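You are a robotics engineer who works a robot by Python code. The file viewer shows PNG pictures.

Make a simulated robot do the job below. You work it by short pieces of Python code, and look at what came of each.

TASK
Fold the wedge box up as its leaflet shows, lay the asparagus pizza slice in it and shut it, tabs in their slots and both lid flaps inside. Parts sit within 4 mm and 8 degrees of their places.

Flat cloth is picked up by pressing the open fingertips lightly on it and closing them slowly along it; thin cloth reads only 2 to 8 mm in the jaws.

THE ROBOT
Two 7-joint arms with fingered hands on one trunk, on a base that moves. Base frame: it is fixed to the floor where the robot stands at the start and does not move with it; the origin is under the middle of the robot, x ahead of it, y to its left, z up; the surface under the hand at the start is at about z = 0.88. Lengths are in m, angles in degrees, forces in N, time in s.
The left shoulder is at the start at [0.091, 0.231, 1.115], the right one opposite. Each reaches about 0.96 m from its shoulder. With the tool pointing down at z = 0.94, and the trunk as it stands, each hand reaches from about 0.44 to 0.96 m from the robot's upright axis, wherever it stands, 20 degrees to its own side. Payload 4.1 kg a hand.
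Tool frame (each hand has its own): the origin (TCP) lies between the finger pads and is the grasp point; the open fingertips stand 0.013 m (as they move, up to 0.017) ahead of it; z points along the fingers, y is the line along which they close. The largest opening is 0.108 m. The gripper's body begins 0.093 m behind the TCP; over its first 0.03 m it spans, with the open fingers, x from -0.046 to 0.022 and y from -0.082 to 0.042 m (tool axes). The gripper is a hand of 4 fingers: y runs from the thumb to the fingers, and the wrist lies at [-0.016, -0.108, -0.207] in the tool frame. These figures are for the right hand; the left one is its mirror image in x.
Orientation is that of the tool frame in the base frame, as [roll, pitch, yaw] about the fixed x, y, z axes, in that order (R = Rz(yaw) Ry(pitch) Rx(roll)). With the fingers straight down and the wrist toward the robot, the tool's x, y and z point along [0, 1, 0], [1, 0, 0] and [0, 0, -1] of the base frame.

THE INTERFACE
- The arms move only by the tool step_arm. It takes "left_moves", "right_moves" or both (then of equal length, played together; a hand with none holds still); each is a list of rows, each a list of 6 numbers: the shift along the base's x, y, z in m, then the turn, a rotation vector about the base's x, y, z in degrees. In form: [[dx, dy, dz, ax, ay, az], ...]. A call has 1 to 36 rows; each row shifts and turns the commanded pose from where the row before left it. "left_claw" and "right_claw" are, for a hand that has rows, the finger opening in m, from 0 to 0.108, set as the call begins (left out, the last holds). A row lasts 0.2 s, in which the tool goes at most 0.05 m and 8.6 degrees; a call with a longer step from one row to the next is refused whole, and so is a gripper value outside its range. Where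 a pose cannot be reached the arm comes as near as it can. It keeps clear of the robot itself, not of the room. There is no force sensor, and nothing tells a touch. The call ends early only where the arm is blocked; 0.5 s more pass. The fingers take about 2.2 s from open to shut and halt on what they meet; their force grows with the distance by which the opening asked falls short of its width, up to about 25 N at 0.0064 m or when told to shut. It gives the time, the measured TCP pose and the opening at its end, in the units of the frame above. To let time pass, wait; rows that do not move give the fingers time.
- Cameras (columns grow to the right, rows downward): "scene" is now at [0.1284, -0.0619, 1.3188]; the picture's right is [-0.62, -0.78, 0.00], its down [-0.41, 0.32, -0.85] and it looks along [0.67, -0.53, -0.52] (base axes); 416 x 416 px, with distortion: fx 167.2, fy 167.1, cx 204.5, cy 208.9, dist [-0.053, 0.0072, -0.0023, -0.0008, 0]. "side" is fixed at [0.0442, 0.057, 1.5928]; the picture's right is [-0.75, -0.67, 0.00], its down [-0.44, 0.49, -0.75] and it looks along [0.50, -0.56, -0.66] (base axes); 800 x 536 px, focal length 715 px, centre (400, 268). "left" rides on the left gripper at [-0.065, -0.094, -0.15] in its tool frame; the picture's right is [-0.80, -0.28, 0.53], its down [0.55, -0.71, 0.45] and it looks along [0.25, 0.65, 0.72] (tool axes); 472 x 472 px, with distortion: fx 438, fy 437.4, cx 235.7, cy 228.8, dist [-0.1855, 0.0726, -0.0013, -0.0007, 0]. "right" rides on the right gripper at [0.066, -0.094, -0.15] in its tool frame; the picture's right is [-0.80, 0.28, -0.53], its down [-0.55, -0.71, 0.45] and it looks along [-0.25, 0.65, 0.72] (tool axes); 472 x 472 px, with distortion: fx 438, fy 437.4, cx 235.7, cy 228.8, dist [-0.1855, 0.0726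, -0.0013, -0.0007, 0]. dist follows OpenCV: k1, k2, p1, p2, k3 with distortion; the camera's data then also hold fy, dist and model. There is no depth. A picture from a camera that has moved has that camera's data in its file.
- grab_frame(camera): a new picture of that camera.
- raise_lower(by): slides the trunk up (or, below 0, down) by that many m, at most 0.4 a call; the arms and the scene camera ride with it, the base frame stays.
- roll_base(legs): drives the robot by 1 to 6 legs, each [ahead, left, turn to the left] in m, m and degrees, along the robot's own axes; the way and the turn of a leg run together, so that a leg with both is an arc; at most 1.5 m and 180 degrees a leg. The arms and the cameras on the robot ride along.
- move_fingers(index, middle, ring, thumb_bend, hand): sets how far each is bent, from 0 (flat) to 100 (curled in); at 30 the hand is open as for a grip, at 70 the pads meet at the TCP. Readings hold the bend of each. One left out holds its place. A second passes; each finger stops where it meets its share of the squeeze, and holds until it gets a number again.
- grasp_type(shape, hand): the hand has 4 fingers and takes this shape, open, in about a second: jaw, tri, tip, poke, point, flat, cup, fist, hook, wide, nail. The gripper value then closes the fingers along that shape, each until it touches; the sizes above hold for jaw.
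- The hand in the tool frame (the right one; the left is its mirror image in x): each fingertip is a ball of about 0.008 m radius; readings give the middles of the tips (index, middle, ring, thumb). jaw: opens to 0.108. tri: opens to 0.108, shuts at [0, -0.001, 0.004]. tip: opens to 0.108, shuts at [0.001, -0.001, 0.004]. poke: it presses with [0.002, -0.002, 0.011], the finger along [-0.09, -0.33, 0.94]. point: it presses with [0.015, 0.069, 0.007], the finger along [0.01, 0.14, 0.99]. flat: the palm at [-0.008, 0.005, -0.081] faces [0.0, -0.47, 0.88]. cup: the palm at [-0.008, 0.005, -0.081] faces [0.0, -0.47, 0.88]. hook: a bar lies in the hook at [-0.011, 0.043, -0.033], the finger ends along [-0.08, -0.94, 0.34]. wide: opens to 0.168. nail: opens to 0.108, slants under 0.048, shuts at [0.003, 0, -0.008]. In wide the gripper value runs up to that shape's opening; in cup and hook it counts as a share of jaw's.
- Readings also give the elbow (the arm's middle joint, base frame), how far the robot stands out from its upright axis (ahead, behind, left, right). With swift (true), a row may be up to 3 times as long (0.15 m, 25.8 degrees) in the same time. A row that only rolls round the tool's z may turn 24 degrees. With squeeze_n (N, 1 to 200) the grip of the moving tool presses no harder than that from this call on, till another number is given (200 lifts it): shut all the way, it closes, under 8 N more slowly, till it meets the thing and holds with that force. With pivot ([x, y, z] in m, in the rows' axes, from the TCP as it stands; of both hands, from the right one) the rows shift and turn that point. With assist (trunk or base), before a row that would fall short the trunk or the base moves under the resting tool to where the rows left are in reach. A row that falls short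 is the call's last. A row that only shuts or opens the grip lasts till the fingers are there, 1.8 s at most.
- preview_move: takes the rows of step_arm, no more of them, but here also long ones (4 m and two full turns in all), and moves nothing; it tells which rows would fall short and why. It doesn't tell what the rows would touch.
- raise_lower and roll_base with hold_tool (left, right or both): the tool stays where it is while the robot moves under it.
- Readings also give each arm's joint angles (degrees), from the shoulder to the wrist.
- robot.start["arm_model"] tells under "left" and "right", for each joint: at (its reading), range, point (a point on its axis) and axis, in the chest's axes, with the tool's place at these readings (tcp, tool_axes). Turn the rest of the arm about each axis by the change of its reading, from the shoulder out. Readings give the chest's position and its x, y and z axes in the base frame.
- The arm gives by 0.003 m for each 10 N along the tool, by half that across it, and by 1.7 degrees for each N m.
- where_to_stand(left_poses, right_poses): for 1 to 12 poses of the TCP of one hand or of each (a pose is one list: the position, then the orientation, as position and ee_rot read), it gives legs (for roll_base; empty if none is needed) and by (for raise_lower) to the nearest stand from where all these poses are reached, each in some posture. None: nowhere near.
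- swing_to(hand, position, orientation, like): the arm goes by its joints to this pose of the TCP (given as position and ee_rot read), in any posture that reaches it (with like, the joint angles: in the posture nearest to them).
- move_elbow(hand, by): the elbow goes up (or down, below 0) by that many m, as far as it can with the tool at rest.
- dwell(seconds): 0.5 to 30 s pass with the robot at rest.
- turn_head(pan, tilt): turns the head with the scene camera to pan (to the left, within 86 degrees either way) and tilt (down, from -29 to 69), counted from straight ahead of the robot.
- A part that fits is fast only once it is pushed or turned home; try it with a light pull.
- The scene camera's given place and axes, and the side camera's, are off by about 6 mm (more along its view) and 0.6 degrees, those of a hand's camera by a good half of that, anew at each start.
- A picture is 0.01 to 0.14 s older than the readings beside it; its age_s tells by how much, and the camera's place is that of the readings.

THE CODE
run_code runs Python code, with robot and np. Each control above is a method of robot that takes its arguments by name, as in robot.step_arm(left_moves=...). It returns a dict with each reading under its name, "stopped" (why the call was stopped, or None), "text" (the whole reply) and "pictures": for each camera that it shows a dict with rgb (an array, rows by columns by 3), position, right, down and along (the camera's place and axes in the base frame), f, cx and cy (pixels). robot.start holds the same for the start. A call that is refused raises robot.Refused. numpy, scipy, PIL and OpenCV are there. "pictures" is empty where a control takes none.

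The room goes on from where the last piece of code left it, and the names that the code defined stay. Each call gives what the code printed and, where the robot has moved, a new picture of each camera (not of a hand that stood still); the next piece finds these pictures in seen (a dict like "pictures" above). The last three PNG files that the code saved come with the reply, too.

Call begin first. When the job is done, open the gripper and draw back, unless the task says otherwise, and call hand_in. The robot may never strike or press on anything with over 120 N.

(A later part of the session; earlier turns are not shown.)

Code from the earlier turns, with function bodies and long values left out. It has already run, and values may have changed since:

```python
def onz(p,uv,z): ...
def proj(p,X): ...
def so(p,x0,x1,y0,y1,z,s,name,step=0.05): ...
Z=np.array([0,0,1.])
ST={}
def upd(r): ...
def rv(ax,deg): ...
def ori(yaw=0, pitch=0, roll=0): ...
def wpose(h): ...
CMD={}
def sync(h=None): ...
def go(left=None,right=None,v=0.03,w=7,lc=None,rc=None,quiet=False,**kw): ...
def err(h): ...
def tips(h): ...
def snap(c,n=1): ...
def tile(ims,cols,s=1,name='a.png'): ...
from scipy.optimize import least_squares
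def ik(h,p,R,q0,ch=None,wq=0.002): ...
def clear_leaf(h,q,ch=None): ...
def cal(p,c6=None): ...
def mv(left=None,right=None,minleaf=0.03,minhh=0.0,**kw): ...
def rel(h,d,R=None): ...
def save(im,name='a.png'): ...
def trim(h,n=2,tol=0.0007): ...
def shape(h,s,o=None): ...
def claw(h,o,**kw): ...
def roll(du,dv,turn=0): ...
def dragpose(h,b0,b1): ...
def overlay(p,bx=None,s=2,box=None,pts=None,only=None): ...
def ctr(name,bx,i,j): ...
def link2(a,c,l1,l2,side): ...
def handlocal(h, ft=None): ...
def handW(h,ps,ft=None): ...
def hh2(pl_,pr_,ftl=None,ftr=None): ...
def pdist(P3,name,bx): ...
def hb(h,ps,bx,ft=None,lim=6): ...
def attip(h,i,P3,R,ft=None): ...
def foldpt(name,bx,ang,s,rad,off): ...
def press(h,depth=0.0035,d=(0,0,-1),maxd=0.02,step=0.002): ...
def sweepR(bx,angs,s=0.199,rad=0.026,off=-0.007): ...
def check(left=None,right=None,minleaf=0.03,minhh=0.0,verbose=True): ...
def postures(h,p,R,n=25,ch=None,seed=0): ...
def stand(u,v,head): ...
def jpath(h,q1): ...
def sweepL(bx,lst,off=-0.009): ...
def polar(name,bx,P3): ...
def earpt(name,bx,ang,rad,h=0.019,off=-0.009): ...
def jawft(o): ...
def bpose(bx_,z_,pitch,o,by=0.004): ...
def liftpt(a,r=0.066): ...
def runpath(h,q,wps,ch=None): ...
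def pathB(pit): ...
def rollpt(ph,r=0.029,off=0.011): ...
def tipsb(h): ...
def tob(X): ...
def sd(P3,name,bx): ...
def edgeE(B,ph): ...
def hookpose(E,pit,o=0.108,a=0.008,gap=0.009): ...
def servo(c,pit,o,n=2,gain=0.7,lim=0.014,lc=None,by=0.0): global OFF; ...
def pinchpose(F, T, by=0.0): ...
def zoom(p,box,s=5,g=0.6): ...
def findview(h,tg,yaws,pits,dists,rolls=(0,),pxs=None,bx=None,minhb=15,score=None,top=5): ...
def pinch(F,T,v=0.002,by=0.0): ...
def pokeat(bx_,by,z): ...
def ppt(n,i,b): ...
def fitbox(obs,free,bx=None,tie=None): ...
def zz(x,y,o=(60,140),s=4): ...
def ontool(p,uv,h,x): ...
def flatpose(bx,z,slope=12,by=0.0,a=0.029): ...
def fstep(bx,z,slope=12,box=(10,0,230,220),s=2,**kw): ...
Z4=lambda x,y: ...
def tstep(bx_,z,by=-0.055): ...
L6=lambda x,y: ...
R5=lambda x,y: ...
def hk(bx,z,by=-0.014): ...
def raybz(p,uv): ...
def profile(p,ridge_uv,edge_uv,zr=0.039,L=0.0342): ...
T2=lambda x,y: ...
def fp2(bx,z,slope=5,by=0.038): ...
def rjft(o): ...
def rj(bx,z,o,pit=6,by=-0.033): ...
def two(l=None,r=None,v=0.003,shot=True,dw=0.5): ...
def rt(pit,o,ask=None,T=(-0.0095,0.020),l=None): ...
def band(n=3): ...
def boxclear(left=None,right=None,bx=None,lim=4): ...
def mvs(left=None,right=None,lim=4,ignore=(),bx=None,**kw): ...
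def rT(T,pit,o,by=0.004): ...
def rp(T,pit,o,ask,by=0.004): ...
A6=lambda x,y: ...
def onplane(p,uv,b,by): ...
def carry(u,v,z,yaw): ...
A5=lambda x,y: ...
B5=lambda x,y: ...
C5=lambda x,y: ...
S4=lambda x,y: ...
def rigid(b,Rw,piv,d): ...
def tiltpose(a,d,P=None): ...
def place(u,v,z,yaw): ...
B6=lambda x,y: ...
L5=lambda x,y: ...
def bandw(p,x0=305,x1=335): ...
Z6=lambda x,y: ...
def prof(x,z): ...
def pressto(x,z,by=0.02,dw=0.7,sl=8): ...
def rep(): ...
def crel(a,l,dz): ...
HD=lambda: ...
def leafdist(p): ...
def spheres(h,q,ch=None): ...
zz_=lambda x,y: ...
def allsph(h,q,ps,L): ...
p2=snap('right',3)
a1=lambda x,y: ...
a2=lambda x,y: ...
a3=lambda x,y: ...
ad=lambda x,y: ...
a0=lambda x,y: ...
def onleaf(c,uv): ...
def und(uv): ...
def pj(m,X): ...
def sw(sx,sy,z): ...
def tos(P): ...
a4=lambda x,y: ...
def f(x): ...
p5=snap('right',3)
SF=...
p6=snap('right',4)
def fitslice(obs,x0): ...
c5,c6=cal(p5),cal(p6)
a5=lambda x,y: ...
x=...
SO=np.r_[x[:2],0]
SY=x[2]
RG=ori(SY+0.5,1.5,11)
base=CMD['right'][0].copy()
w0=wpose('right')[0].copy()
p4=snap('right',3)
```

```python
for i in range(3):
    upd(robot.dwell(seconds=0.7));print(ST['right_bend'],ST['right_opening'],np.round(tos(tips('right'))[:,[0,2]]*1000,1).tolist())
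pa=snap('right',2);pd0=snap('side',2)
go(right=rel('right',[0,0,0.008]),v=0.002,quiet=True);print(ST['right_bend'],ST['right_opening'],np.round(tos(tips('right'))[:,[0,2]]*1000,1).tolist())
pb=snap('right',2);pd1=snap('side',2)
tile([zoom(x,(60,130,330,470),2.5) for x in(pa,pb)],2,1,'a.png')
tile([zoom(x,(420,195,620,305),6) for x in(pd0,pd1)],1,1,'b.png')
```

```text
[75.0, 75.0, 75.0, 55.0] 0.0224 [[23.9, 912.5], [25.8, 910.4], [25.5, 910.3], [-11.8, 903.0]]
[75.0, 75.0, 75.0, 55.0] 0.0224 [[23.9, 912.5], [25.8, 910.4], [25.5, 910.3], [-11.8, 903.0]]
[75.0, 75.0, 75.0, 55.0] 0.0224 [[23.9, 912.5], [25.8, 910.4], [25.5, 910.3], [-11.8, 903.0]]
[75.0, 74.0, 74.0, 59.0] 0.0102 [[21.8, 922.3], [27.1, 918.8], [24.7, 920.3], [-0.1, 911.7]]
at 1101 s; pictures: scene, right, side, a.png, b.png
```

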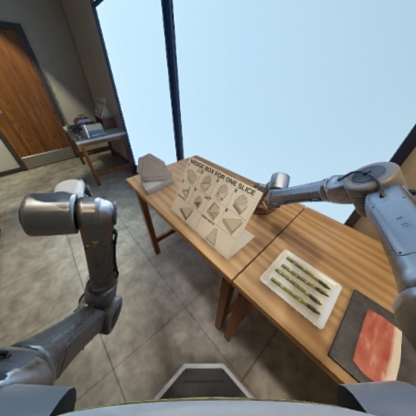

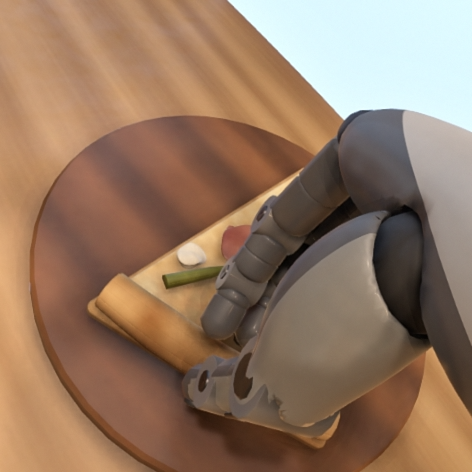

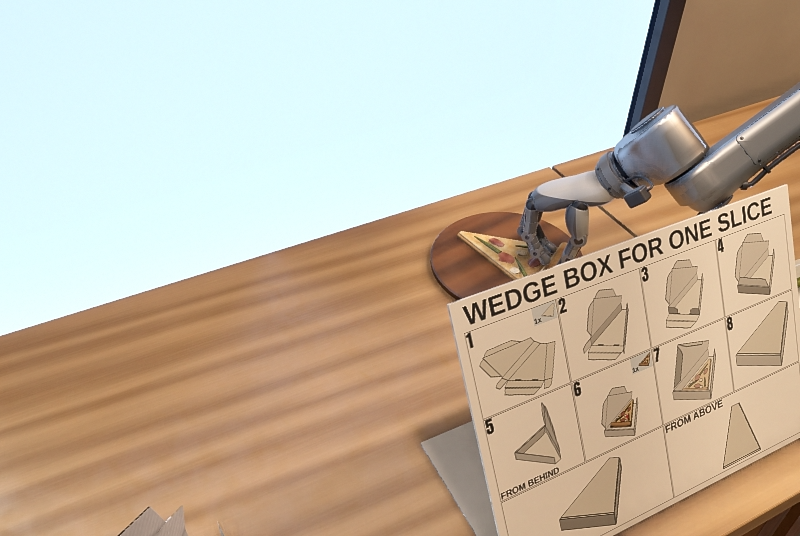

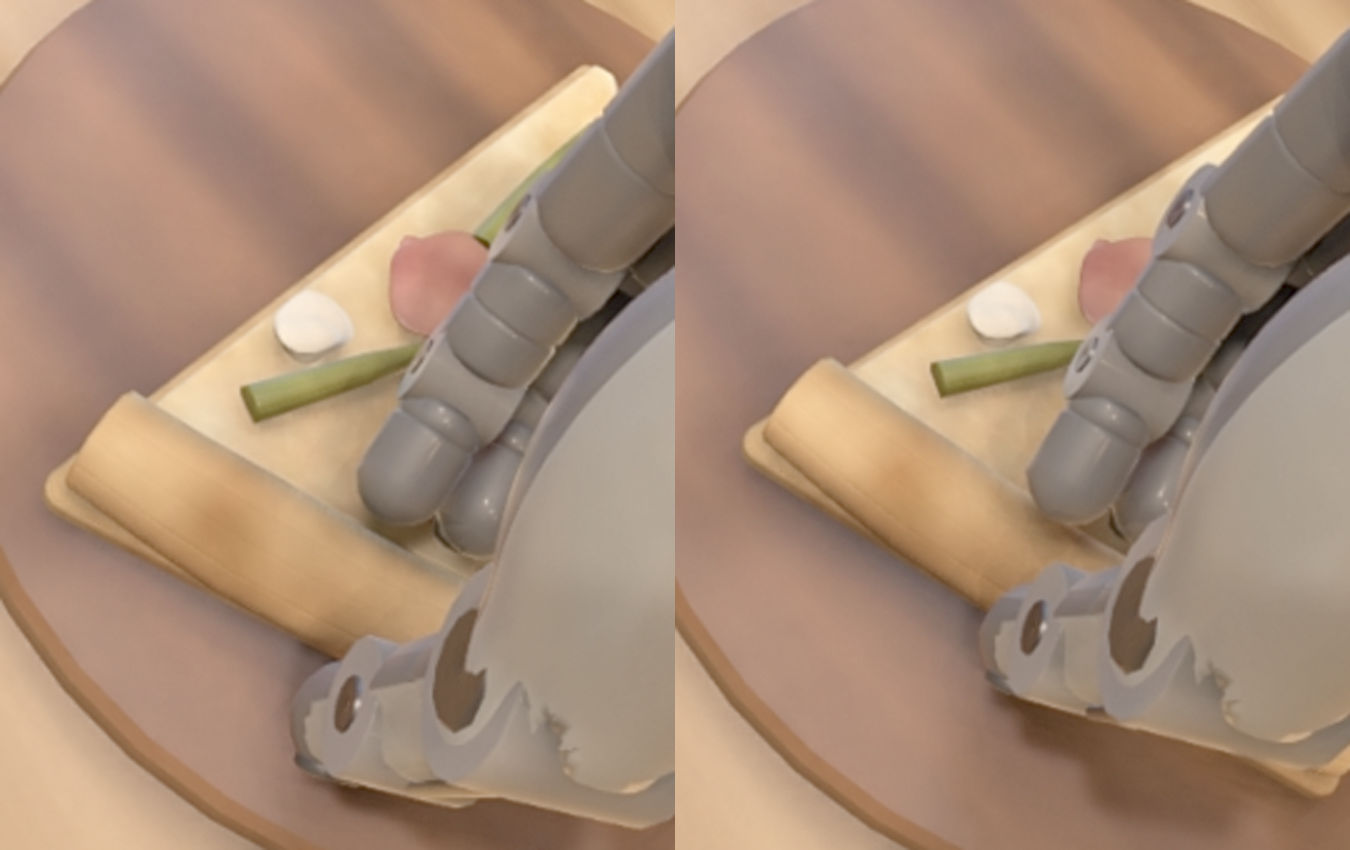

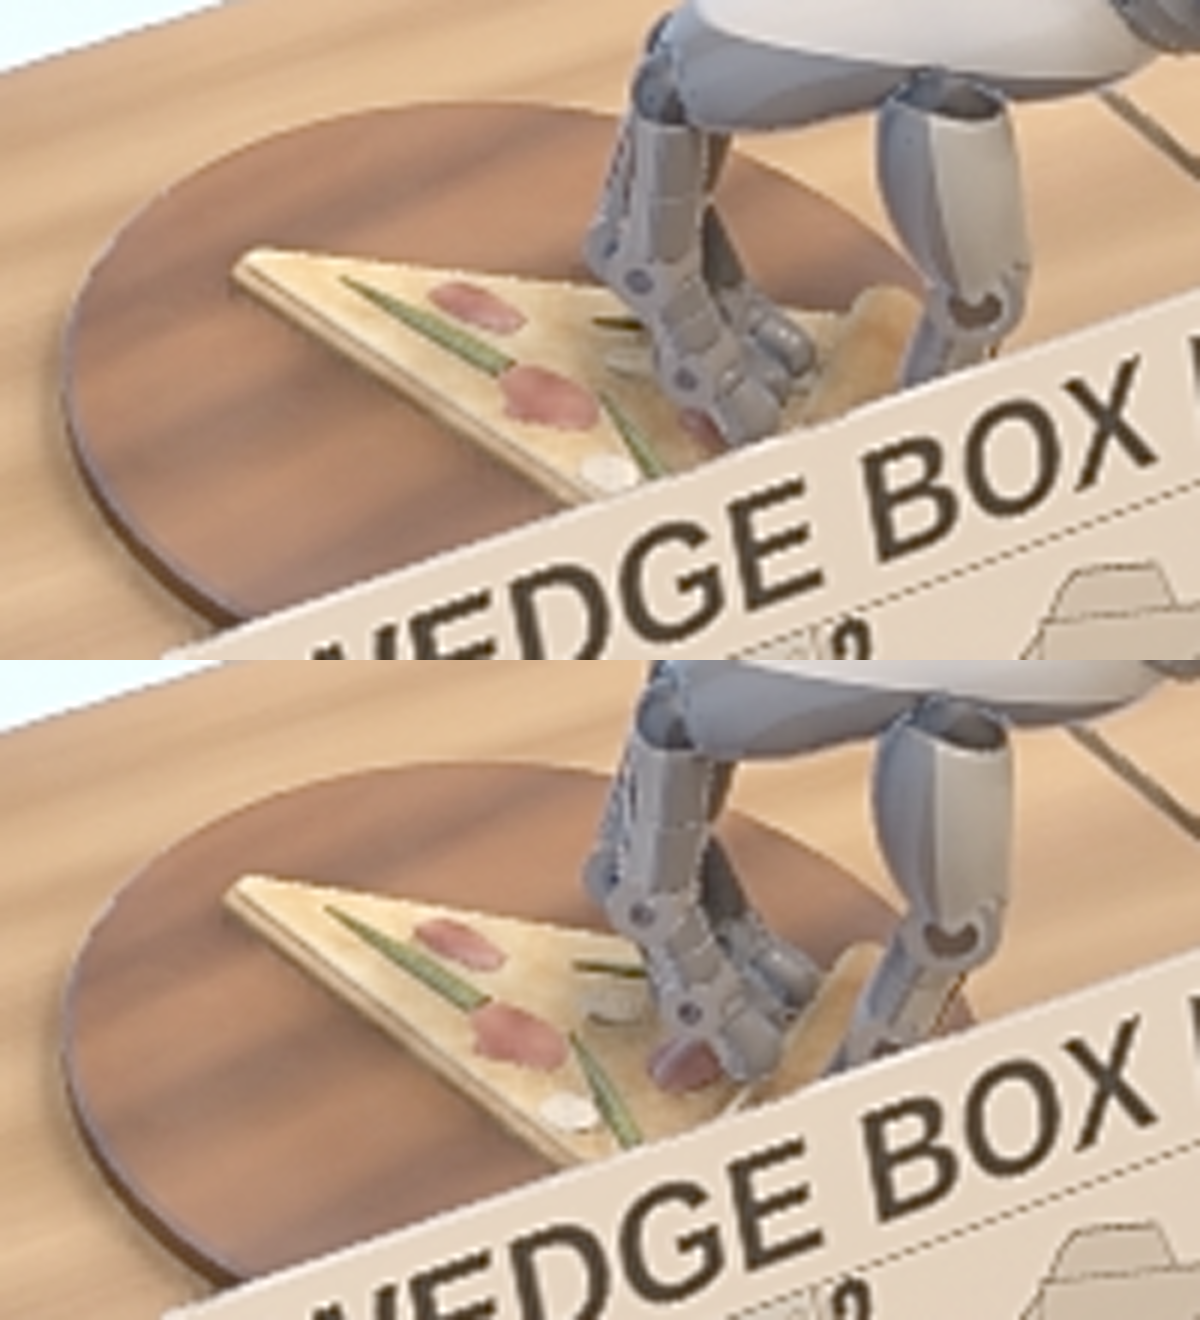

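```python
upd(robot.move_fingers(thumb_bend=42,hand='right'))
mv(right=[rel('right',[0,0,0.025]),(p2['tool'][0]+[0.005,0.01,0],p2['tool'][1])],minleaf=0.04,v=0.015)
print(ST['right_bend'])
p6=snap('right',3)
save(overlay(p6,None,3,pts=np.array([sw(*x) for x in SF]))[200:1350,:900],'a.png')
```

```text
right at [ 0.6407 -0.521   0.9448] err mm [-1.1  0.5  0.5] deg [ 0.1  0.1 -0.4] bend [75.0, 74.0, 75.0, 47.0] elb [ 0.44 -0.92  1.29] q [  82   56 -112   78   40  -28  102]
[75.0, 74.0, 75.0, 47.0]
at 1103 s; pictures: scene, right, side, a.png
```

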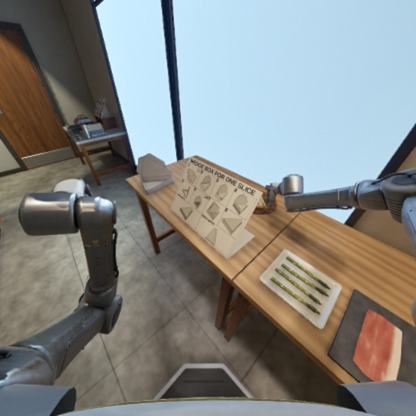

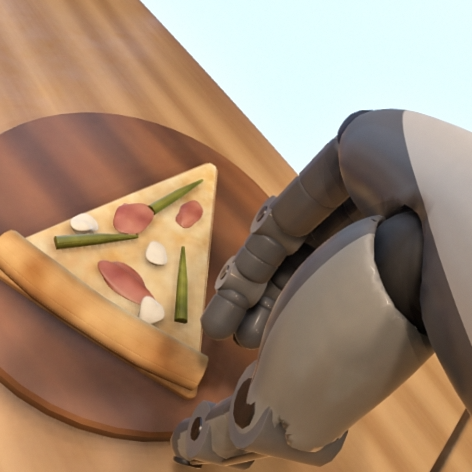

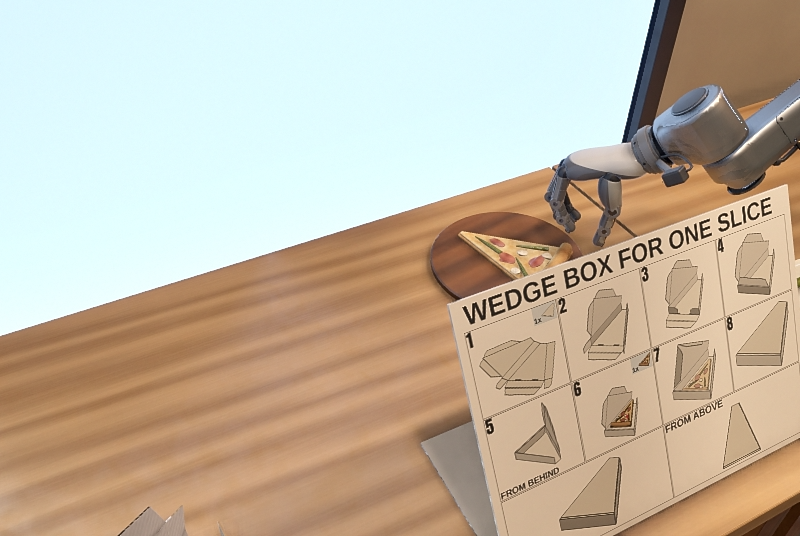

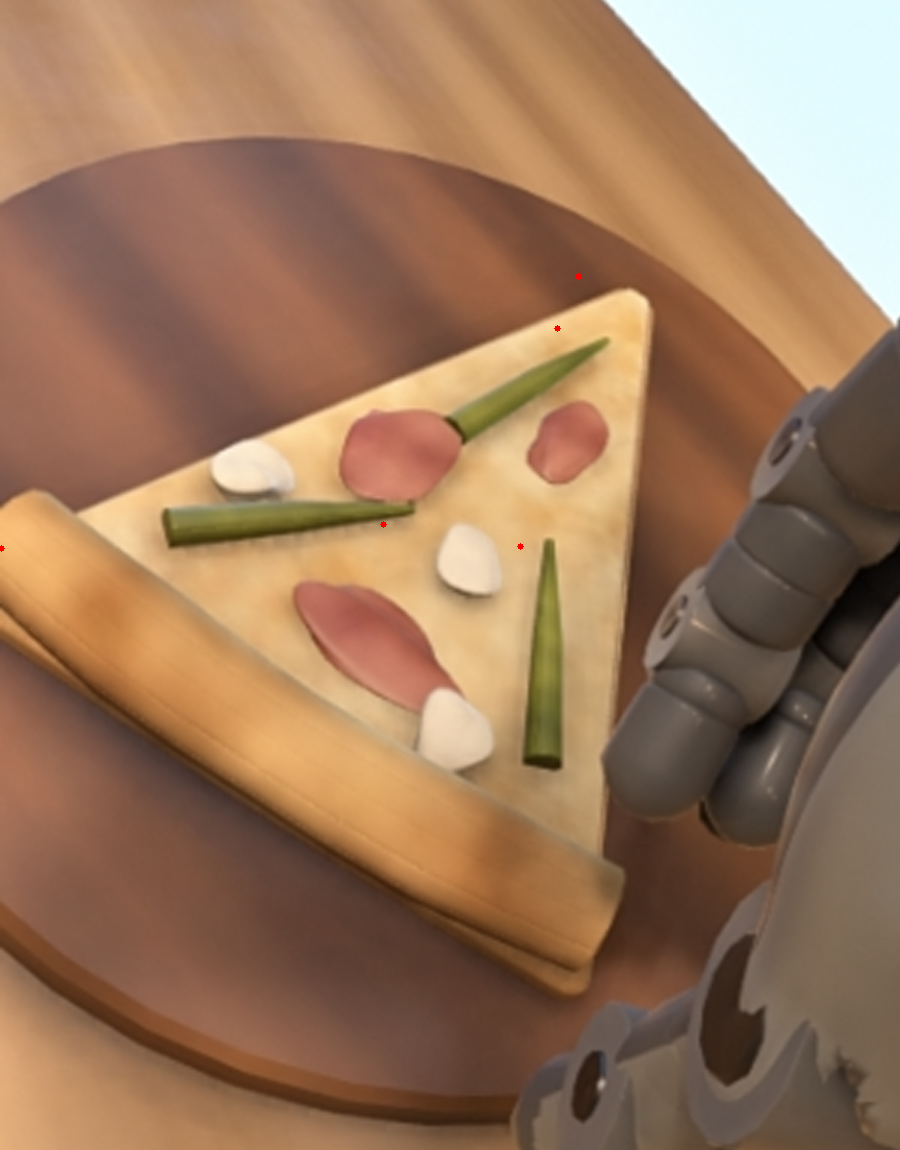

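```python
c6=cal(p6);a6=lambda x,y:zz(x,y+200,(0,0),3)
x=fitslice([(c6,0,a6(609,341)),(c6,1,a6(414,508)),(c6,2,a6(549,539)),(c6,4,a6(35,490))],[*SO[:2],SY]);SO=np.r_[x[:2],0];SY=x[2]
top=[(c6,a6(*x)) for x in((270,136),(500,178),(700,285),(800,383),(20,192),(30,935),(200,1043),(350,1085),(480,1097))]
def circ(obs,z):
    P=np.array([onz(c,uv,z)[0][:2] for c,uv in obs]);s=least_squares(lambda x:np.linalg.norm(P-x[:2],axis=1)-x[2],[0.67,-0.445,0.11]);return s.x,np.round(s.fun*1000,1)
for z in(0.890,0.893):print(z,circ(top,z))
BC=circ(top,0.892)[0]
for uv in((30,963),(200,1066),(350,1108),(480,1122)):
    print([round(1000*(np.linalg.norm(onz(c6,a6(*uv),z)[0][:2]-BC[:2])-BC[2]),1) for z in(0.878,0.882)])
shape('right','jaw',0.04)
RG=ori(SY,8,7)
check(right=[(sw(0.007,0.003,0.945),RG),(sw(0.007,0.003,0.9135),RG)])
```

```text
[ 0.6047 -0.4831 28.2012] [-0.1 -0.4 -0.4 -0.2 -0.6  0.9  0.8 -0.1]
0.89 (array([ 0.6743, -0.4435,  0.1156]), array([-0.3,  0.2,  1. , -0.8, -0.2,  0.2,  0.6, -0.2, -0.5]))
0.893 (array([ 0.672 , -0.4452,  0.1138]), array([-0.3,  0.2,  1. , -0.8, -0.2,  0.2,  0.6, -0.2, -0.5]))
[np.float64(-0.9), np.float64(0.3)]
[np.float64(-0.7), np.float64(0.5)]
[np.float64(-0.9), np.float64(0.2)]
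[np.float64(-0.0), np.float64(0.9)]
check ok leaf 0.047 hh 0.425 ik 0.0 {'right': [80, 47, -111, 74, 39, -37, 109]}
at 1107 s; pictures: scene, right, side
```

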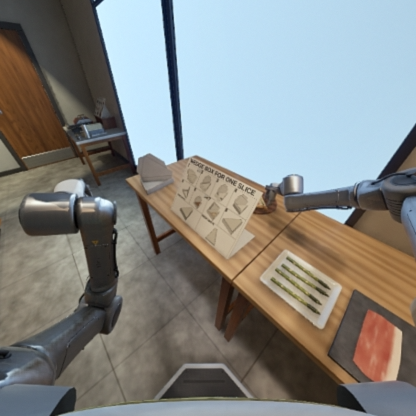

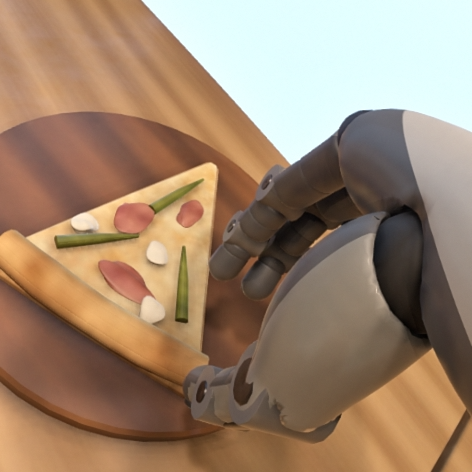

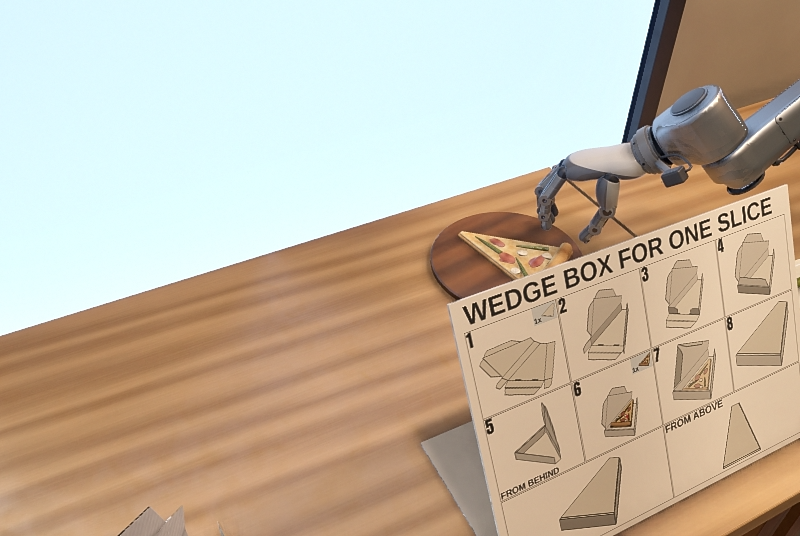

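```python
mv(right=[(sw(0.007,0.003,0.945),RG),(sw(0.007,0.003,0.920),RG)],minleaf=0.04,v=0.012)
go(right=(sw(0.007,0.003,0.9135),RG),v=0.004);trim('right');print(np.round(tos(tips('right'))*1000,1).tolist())
upd(robot.step_arm(right_moves=[[0]*6]*8,right_claw=0.0,squeeze_n=6))
print(ST['right_opening'],np.round(tos(tips('right'))*1000,1).tolist())
off=CMD['right'][0]-sw(0.007,0.003,0.9135)
S0=(SO.copy(),SY);H=62;SO1=np.r_[np.array([0.673,-0.4445])-(0.1145+0.014)*np.array([np.cos(np.radians(H)),np.sin(np.radians(H))]),0]
wps=[]
for k in np.linspace(0,1,9)[1:]:
    SO=S0[0]+(SO1-S0[0])*k;SY=S0[1]+(H-S0[1])*k;wps.append((sw(0.007,0.003,0.9135)+off,ori(SY,8,7)))
mv(right=wps,minleaf=0.035,v=0.005,w=2)
print(ST['right_opening'],np.round(tos(tips('right'))*1000,1).tolist())
p4=snap('right',3);save(overlay(p4,None,3,pts=np.array([sw(*x) for x in SF]))[200:1400,:1200],'a.png')
```

```text
right at [ 0.6103 -0.4773  0.92  ] err mm [ 0.8 -0.1  0. ] deg [-0.   0.2 -0.1] bend [55.0, 55.0, 55.0, 56.0] elb [ 0.43 -0.87  1.27] q [  82   48 -112   75   40  -37  109]
right at [ 0.6097 -0.4763  0.913 ] err mm [ 0.2  0.8 -0.5] deg [-0.   0.2 -0.1] bend [55.0, 55.0, 55.0, 56.0] elb [ 0.43 -0.88  1.26] q [  81   47 -112   74   39  -37  109]
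[[34.1, 9.3, 912.7], [36.0, -8.9, 911.3], [36.8, -26.1, 912.7], [-20.6, -1.1, 904.8]]
0.0158 [[19.7, 12.2, 912.7], [22.0, -7.5, 911.3], [19.9, -23.6, 912.1], [-10.5, 1.9, 908.4]]
right at [ 0.614  -0.5507  0.9149] err mm [ 0.7 -0.4  1.4] deg [ 0.6 -0.5  0. ] bend [66.0, 64.0, 65.0, 63.0] elb [ 0.45 -0.96  1.28] q [  79   60 -116   76   30   -1   90]
0.016 [[20.5, 11.7, 913.6], [22.6, -7.8, 912.4], [20.7, -24.1, 913.1], [-9.6, 3.0, 909.6]]
at 1120 s; pictures: scene, right, side, a.png
```

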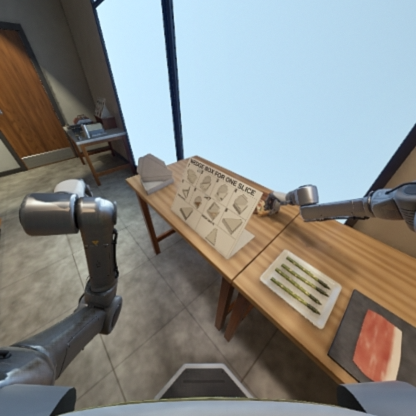

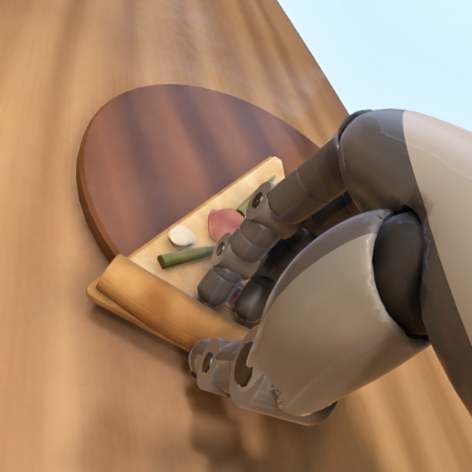

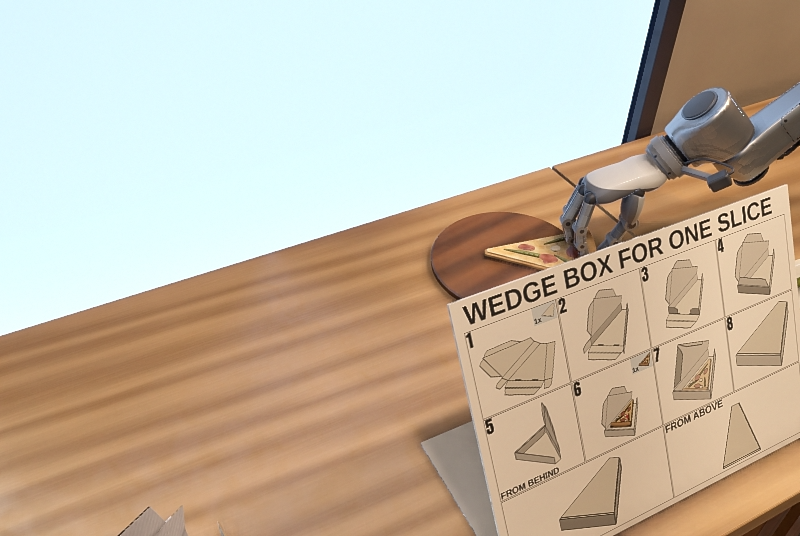

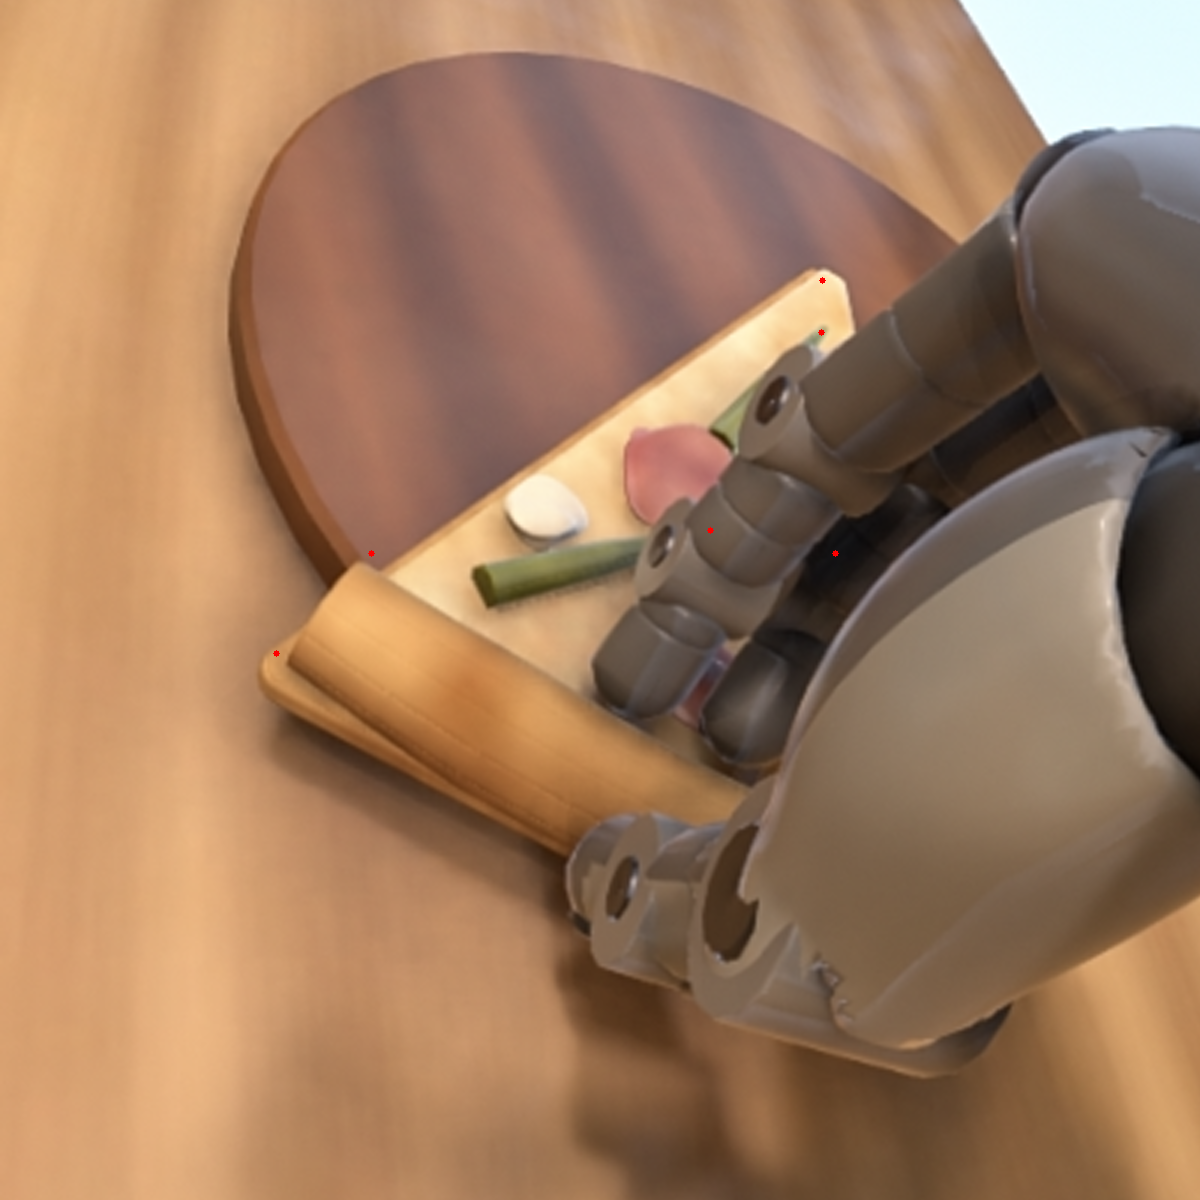

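```python
claw('right',0.036)
mv(right=[rel('right',[0,0,0.02]),(sw(0.015,-0.03,0.955),ori(SY,14,7))],minleaf=0.04,v=0.012)
p6=snap('right',3)
upd(robot.move_fingers(index=66,middle=66,ring=66,thumb_bend=49,hand='right'));upd(robot.dwell(seconds=1))
TB={}
for f_ in (68,70,72,74,76):
    upd(robot.move_fingers(index=f_,middle=f_,ring=f_,hand='right'));TB[f_]=np.array(ST['right_fingertips'])
    print(f_,ST['right_bend'],np.round(TB[f_]*1000,1).tolist())
save(overlay(p6,None,3,pts=np.array([sw(*x) for x in SF]))[200:1400,:1000],'a.png')
S,N=handlocal('right');print([(n,np.round(s_*1000).astype(int).tolist()) for s_,n in zip(S,N) if n[0] in 'tT'])
```

```text
right at [ 0.6453 -0.5593  0.9547] err mm [-0.9 -0.5 -0.3] deg [ 0.   0.1 -0. ] bend [57.0, 57.0, 57.0, 55.0] elb [ 0.45 -0.98  1.28] q [  76   64 -110   75   28    1   87]
68 [69.0, 68.0, 68.0, 55.0] [[8.9, 10.6, 4.1], [-9.7, 10.2, 3.2], [-27.2, 10.6, -0.5], [-2.9, -35.3, 3.0]]
70 [70.0, 70.0, 70.0, 55.0] [[8.5, 6.7, 4.6], [-10.3, 8.3, 4.2], [-26.6, 7.9, -0.3], [-2.9, -35.3, 3.0]]
72 [72.0, 72.0, 72.0, 55.0] [[8.1, 3.1, 1.3], [-10.3, 4.6, 0.5], [-26.5, 4.2, -1.8], [-2.8, -34.4, 3.3]]
74 [74.0, 74.0, 74.0, 55.0] [[7.0, -2.6, -1.8], [-10.9, -0.5, -3.3], [-27.0, -2.4, -7.3], [-2.8, -34.4, 3.3]]
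76 [76.0, 76.0, 76.0, 55.0] [[5.8, -6.7, -4.3], [-11.2, -4.5, -8.3], [-26.7, -6.0, -10.9], [-2.8, -34.4, 3.3]]
[('tp', [4, -33, -107, 15]), ('tp', [3, -36, -96, 15]), ('tp', [3, -39, -86, 15]), ('tp', [2, -42, -75, 15]), ('tp', [1, -45, -65, 15]), ('tp', [1, -48, -54, 15]), ('tm', [1, -48, -54, 10]), ('tm', [0, -47, -42, 10]), ('tm', [-1, -47, -30, 10]), ('tm', [-1, -47, -18, 10]), ('td', [-1, -47, -18, 9]), ('td', [-2, -43, -11, 9]), ('td', [-2, -39, -4, 9]), ('ttip', [-3, -34, 3, 8])]
at 1132 s; pictures: scene, right, side, a.png
```

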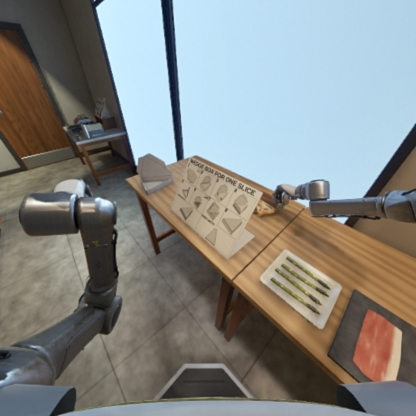

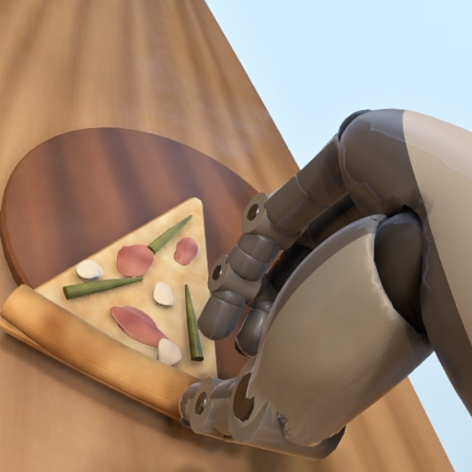

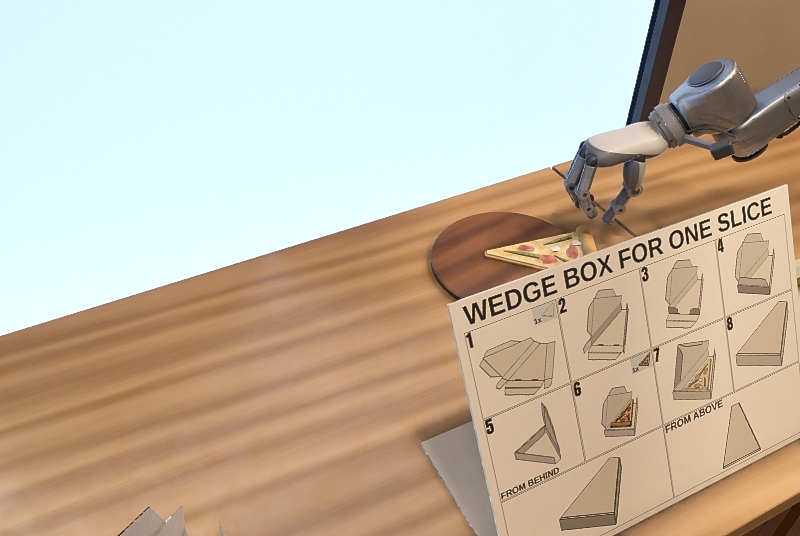

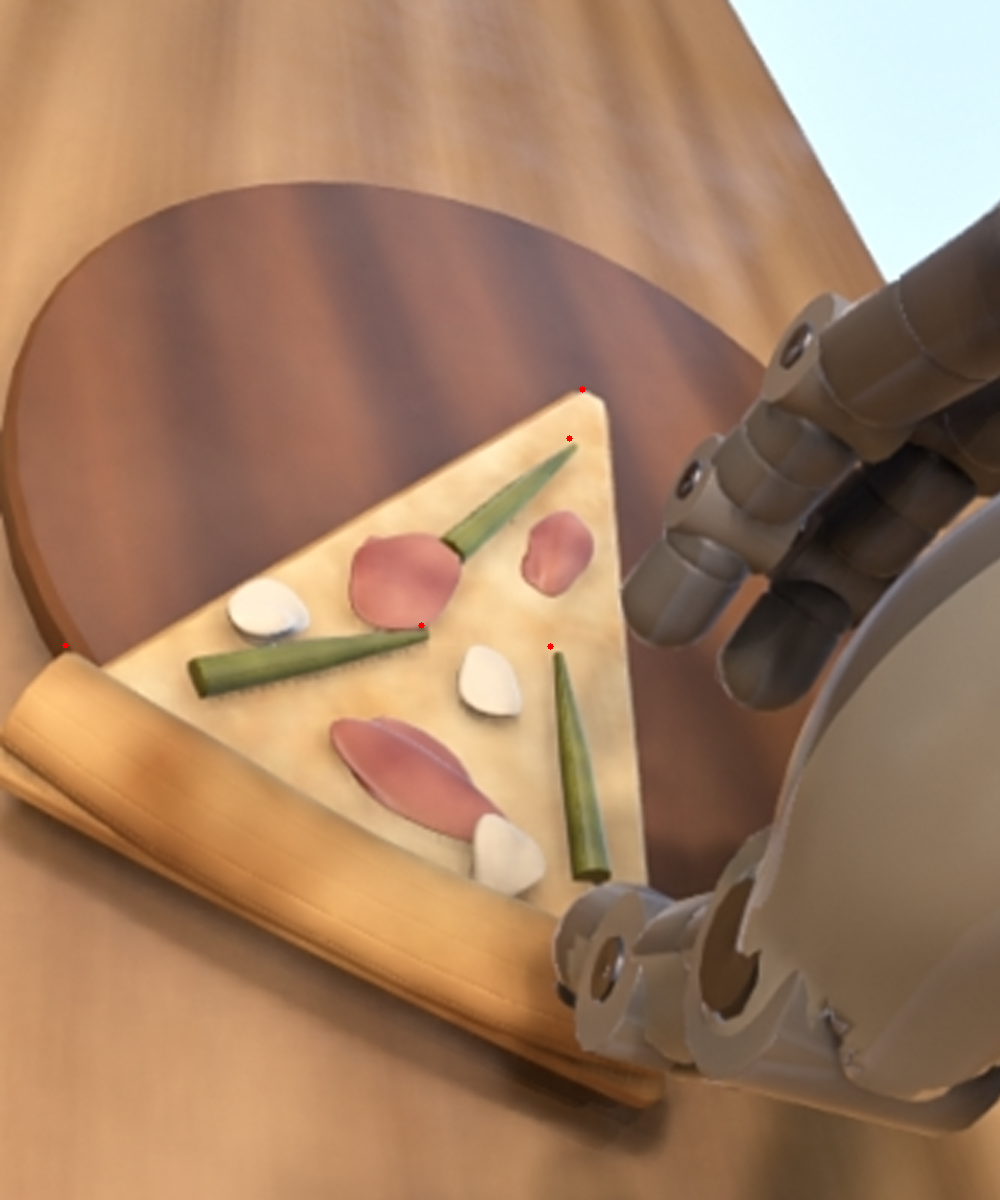

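```python
c6=cal(p6);a6=lambda x,y:zz(x,y+200,(0,0),3)
x=fitslice([(c6,0,a6(576,445)),(c6,1,a6(427,634)),(c6,2,a6(558,654)),(c6,4,a6(72,653))],[*SO[:2],SY]);SO=np.r_[x[:2],0];SY=x[2]
print([np.round(tos(onz(c6,a6(*uv),0.891)[0])*1000,1).tolist() for uv in((100,845),(350,973),(500,1048),(630,1105))])
print('board edge sx',tos([0.673,-0.4445,0])[0]-0.1145)
upd(robot.move_fingers(index=68,middle=68,ring=68,hand='right'));upd(robot.dwell(seconds=1))
upd(robot.move_fingers(thumb_bend=46,hand='right'));upd(robot.dwell(seconds=1))
FT=np.array(ST['right_fingertips']);print(ST['right_bend'],np.round(FT*1000,1).tolist())
for pit,rol in((25,8),(28,8),(31,8)):
    R=ori(SY,pit,rol);P=attip('right',3,sw(-0.010,0,0.887),R)[0]
    print(pit,rol)
    for f_ in TB: print('  ',f_,np.round(tos(P+R.apply(TB[f_][:3]))*1000,1).tolist())
    q=ik('right',P,R,ST['right_joint angles'])[0];print('  q',np.round(q),'leaf',clear_leaf('right',q),'zmin',min(p_[2]-r for p_,r in spheres('right',q)[:25]))
```

```text
[ 0.6135 -0.5595 61.7859] [-0.   0.1  0.4 -0.3 -0.3  0.2 -0.   0.1]
[[-0.3, 36.4, 891.0], [0.1, -7.5, 891.0], [-0.2, -34.7, 891.0], [0.4, -58.8, 891.0]]
board edge sx 0.014942679899399583
[68.0, 69.0, 68.0, 55.0] [[9.2, 9.8, 4.4], [-9.9, 9.9, 4.0], [-27.9, 10.9, -0.4], [-3.3, -38.4, 2.3]]
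25 8
   68 [[34.4, 12.3, 907.6], [34.8, -6.2, 905.9], [34.6, -24.1, 907.2]]
   70 [[31.1, 12.0, 905.5], [33.5, -6.7, 904.1], [32.2, -23.4, 906.0]]
   72 [[26.5, 11.1, 906.9], [28.6, -7.2, 905.9], [28.3, -23.5, 905.8]]
   74 [[20.1, 9.6, 907.1], [22.5, -8.3, 907.1], [20.0, -24.8, 907.8]]
   76 [[15.4, 8.1, 907.5], [16.8, -9.3, 909.8], [15.2, -25.0, 909.6]]
  q [ 49.  57. -71.  72.   9.  -4.  80.] leaf 0.1424987238831123 zmin 0.9281683607377378
28 8
   68 [[33.3, 12.3, 909.9], [33.7, -6.2, 908.2], [33.5, -24.1, 909.5]]
   70 [[30.1, 12.0, 907.6], [32.6, -6.7, 906.4], [31.2, -23.4, 908.1]]
   72 [[25.4, 11.1, 908.8], [27.6, -7.2, 907.9], [27.2, -23.5, 907.7]]
   74 [[19.0, 9.6, 908.7], [21.4, -8.3, 908.8], [18.9, -24.8, 909.4]]
   76 [[14.3, 8.1, 908.8], [15.5, -9.3, 911.2], [14.0, -25.0, 910.9]]
  q [ 44.  55. -64.  72.   6.  -4.  77.] leaf 0.14449433210887305 zmin 0.9192693927763121
31 8
   68 [[32.0, 12.3, 912.2], [32.6, -6.2, 910.5], [32.3, -24.1, 911.8]]
   70 [[29.0, 12.0, 909.7], [31.5, -6.7, 908.6], [30.0, -23.4, 910.3]]
   72 [[24.2, 11.1, 910.6], [26.4, -7.2, 909.8], [26.1, -23.5, 909.7]]
   74 [[17.9, 9.6, 910.1], [20.2, -8.3, 910.4], [17.7, -24.8, 910.9]]
   76 [[13.2, 8.1, 910.0], [14.2, -9.3, 912.5], [12.7, -25.0, 912.1]]
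  q [ 40.  53. -57.  72.   4.  -3.  74.] leaf 0.14680604261888278 zmin 0.9106259588323169
at 1136 s; pictures: scene, right, side
```

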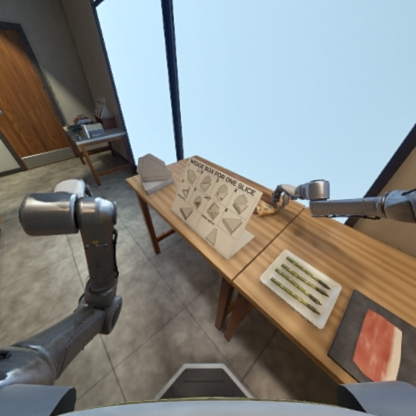

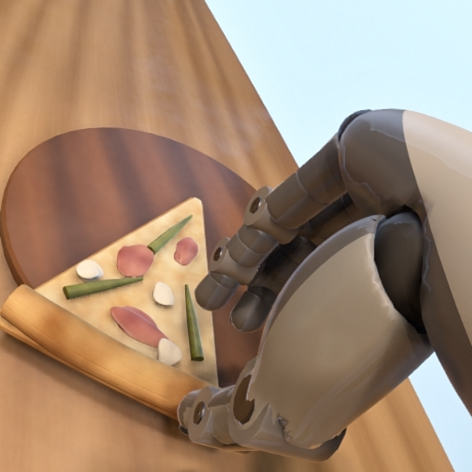

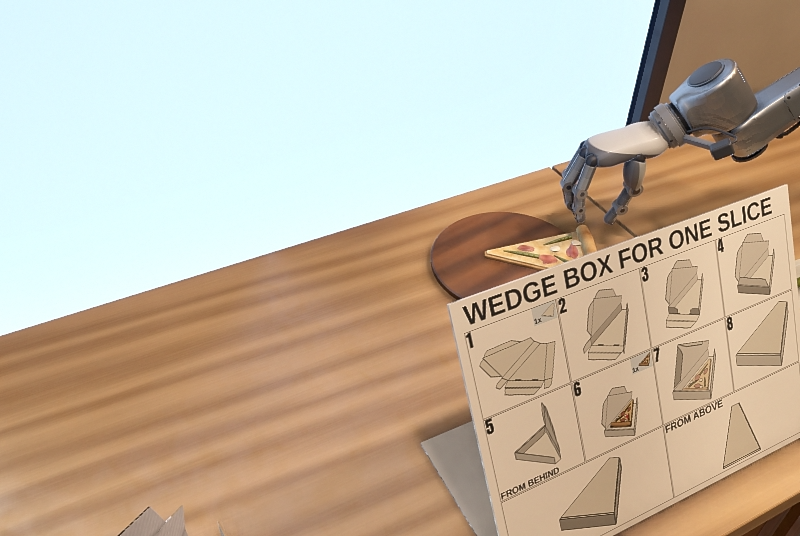

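```python
RG=ori(SY,33,8)
mv(right=attip('right',3,sw(-0.013,0,0.935),RG),minleaf=0.05,v=0.01,w=3)
def lowarm(h='right'):
    S=sorted(spheres(h,ST[h+'_joint angles'])[:25],key=lambda x:x[0][2]-x[1]);return np.round(S[0][0],3),round(S[0][0][2]-S[0][1],3)
print(lowarm())
ps=snap('scene',3);so(ps,0.15,0.9,-1.2,-0.4,0.89,1200,'a.png',0.1)
```

```text
right at [ 0.6181 -0.5429  0.959 ] err mm [-1.2 -0.4  0.8] deg [ 0.2 -0.1  0. ] bend [68.0, 69.0, 68.0, 55.0] elb [ 0.42 -1.05  1.12] q [ 40  58 -56  80   2  -6  78]
(array([ 0.526, -0.757,  1.002]), np.float64(0.954))
at 1138 s; pictures: scene, right, side, a.png
```

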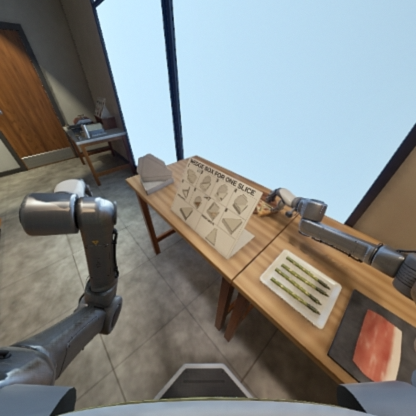

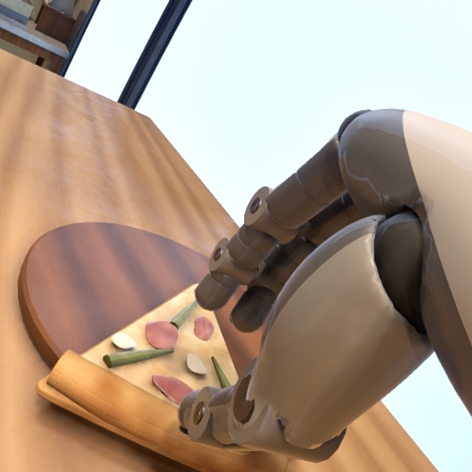

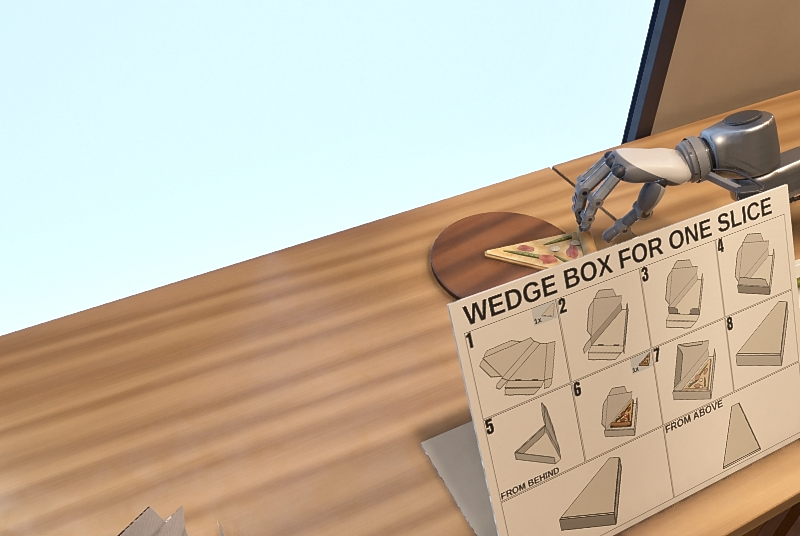

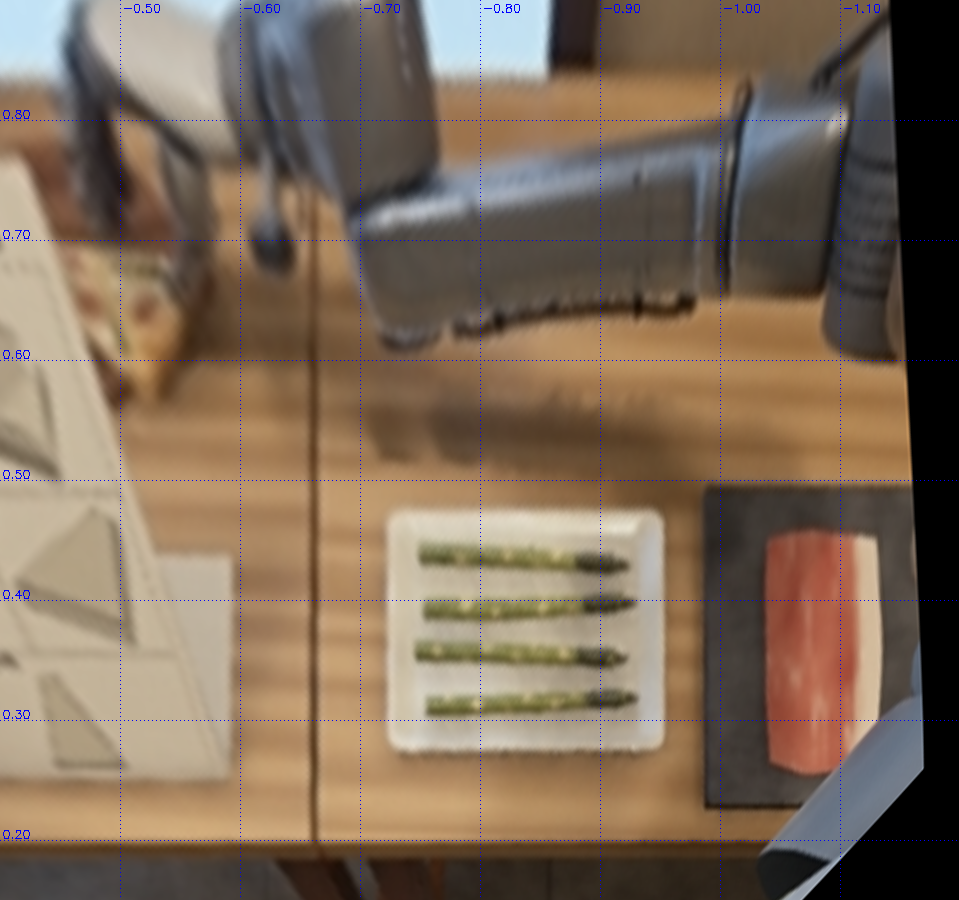

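```python
upd(robot.move_elbow(hand='right',by=0.10));err('right');print(lowarm())
sync()
tgt=attip('right',3,sw(-0.011,0,0.893),RG)
q=ik('right',*tgt,ST['right_joint angles'])[0];print(np.round(q),min(p_[2]-r for p_,r in spheres('right',q)[:25]),clear_leaf('right',q))
```

```text
right at [ 0.6176 -0.5432  0.9577] err mm [-1.8 -0.7 -0.5] deg [ 0.2 -0.1  0. ] bend [68.0, 69.0, 68.0, 55.0] elb [ 0.42 -1.05  1.12] q [ 41  58 -57  78  -5  -5  86]
(array([ 0.535, -0.762,  0.995]), np.float64(0.947))
[ 38.  53. -54.  71.  -7.  -1.  83.] 0.9061361940533459 0.1458884074024626
at 1138 s; pictures: scene, side
```

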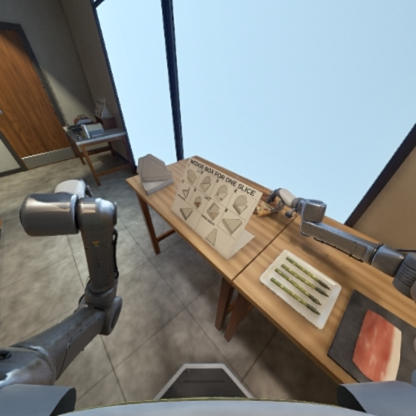

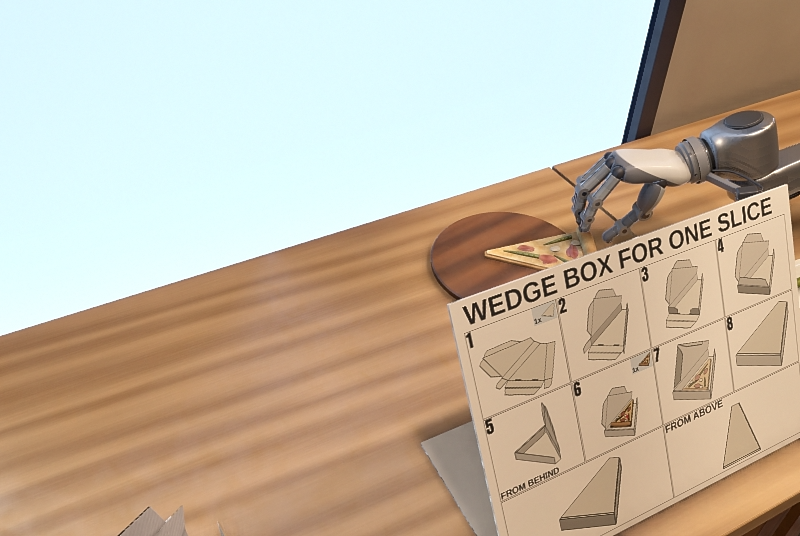

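```python
def tp(): print(ST['right_bend'],np.round(tos(tips('right'))*1000,1).tolist())
mv(right=attip('right',3,sw(-0.0115,0,0.905),RG),minleaf=0.05,v=0.008);print(lowarm());tp()
mv(right=attip('right',3,sw(-0.0115,0,0.893),RG),minleaf=0.05,v=0.005);trim('right');print(lowarm());tp()
p4=snap('right',3);save(zoom(p4,(20,150,330,470),3.5),'a.png')
```

```text
right at [ 0.6212 -0.5414  0.9279] err mm [ 1.2 -0.3 -0.3] deg [ 0.3 -0.1 -0. ] bend [68.0, 69.0, 68.0, 55.0] elb [ 0.41 -1.04  1.1 ] q [ 38  54 -54  74  -6  -2  83]
(array([ 0.534, -0.758,  0.966]), np.float64(0.918))
[68.0, 69.0, 68.0, 55.0] [[29.4, 11.5, 930.7], [30.7, -7.5, 928.9], [30.5, -25.9, 931.0], [-11.1, -1.1, 904.5]]
right at [ 0.6201 -0.5397  0.9163] err mm [0.1 1.4 0.1] deg [ 0.3 -0.1  0.1] bend [68.0, 69.0, 68.0, 49.0] elb [ 0.41 -1.04  1.09] q [ 38  53 -53  72  -7  -2  82]
(array([ 0.533, -0.759,  0.957]), np.float64(0.909))
[68.0, 69.0, 68.0, 47.0] [[29.4, 12.1, 920.3], [30.8, -6.8, 918.4], [30.6, -25.3, 920.5], [-15.6, -1.6, 889.4]]
at 1142 s; pictures: scene, right, side, a.png
```

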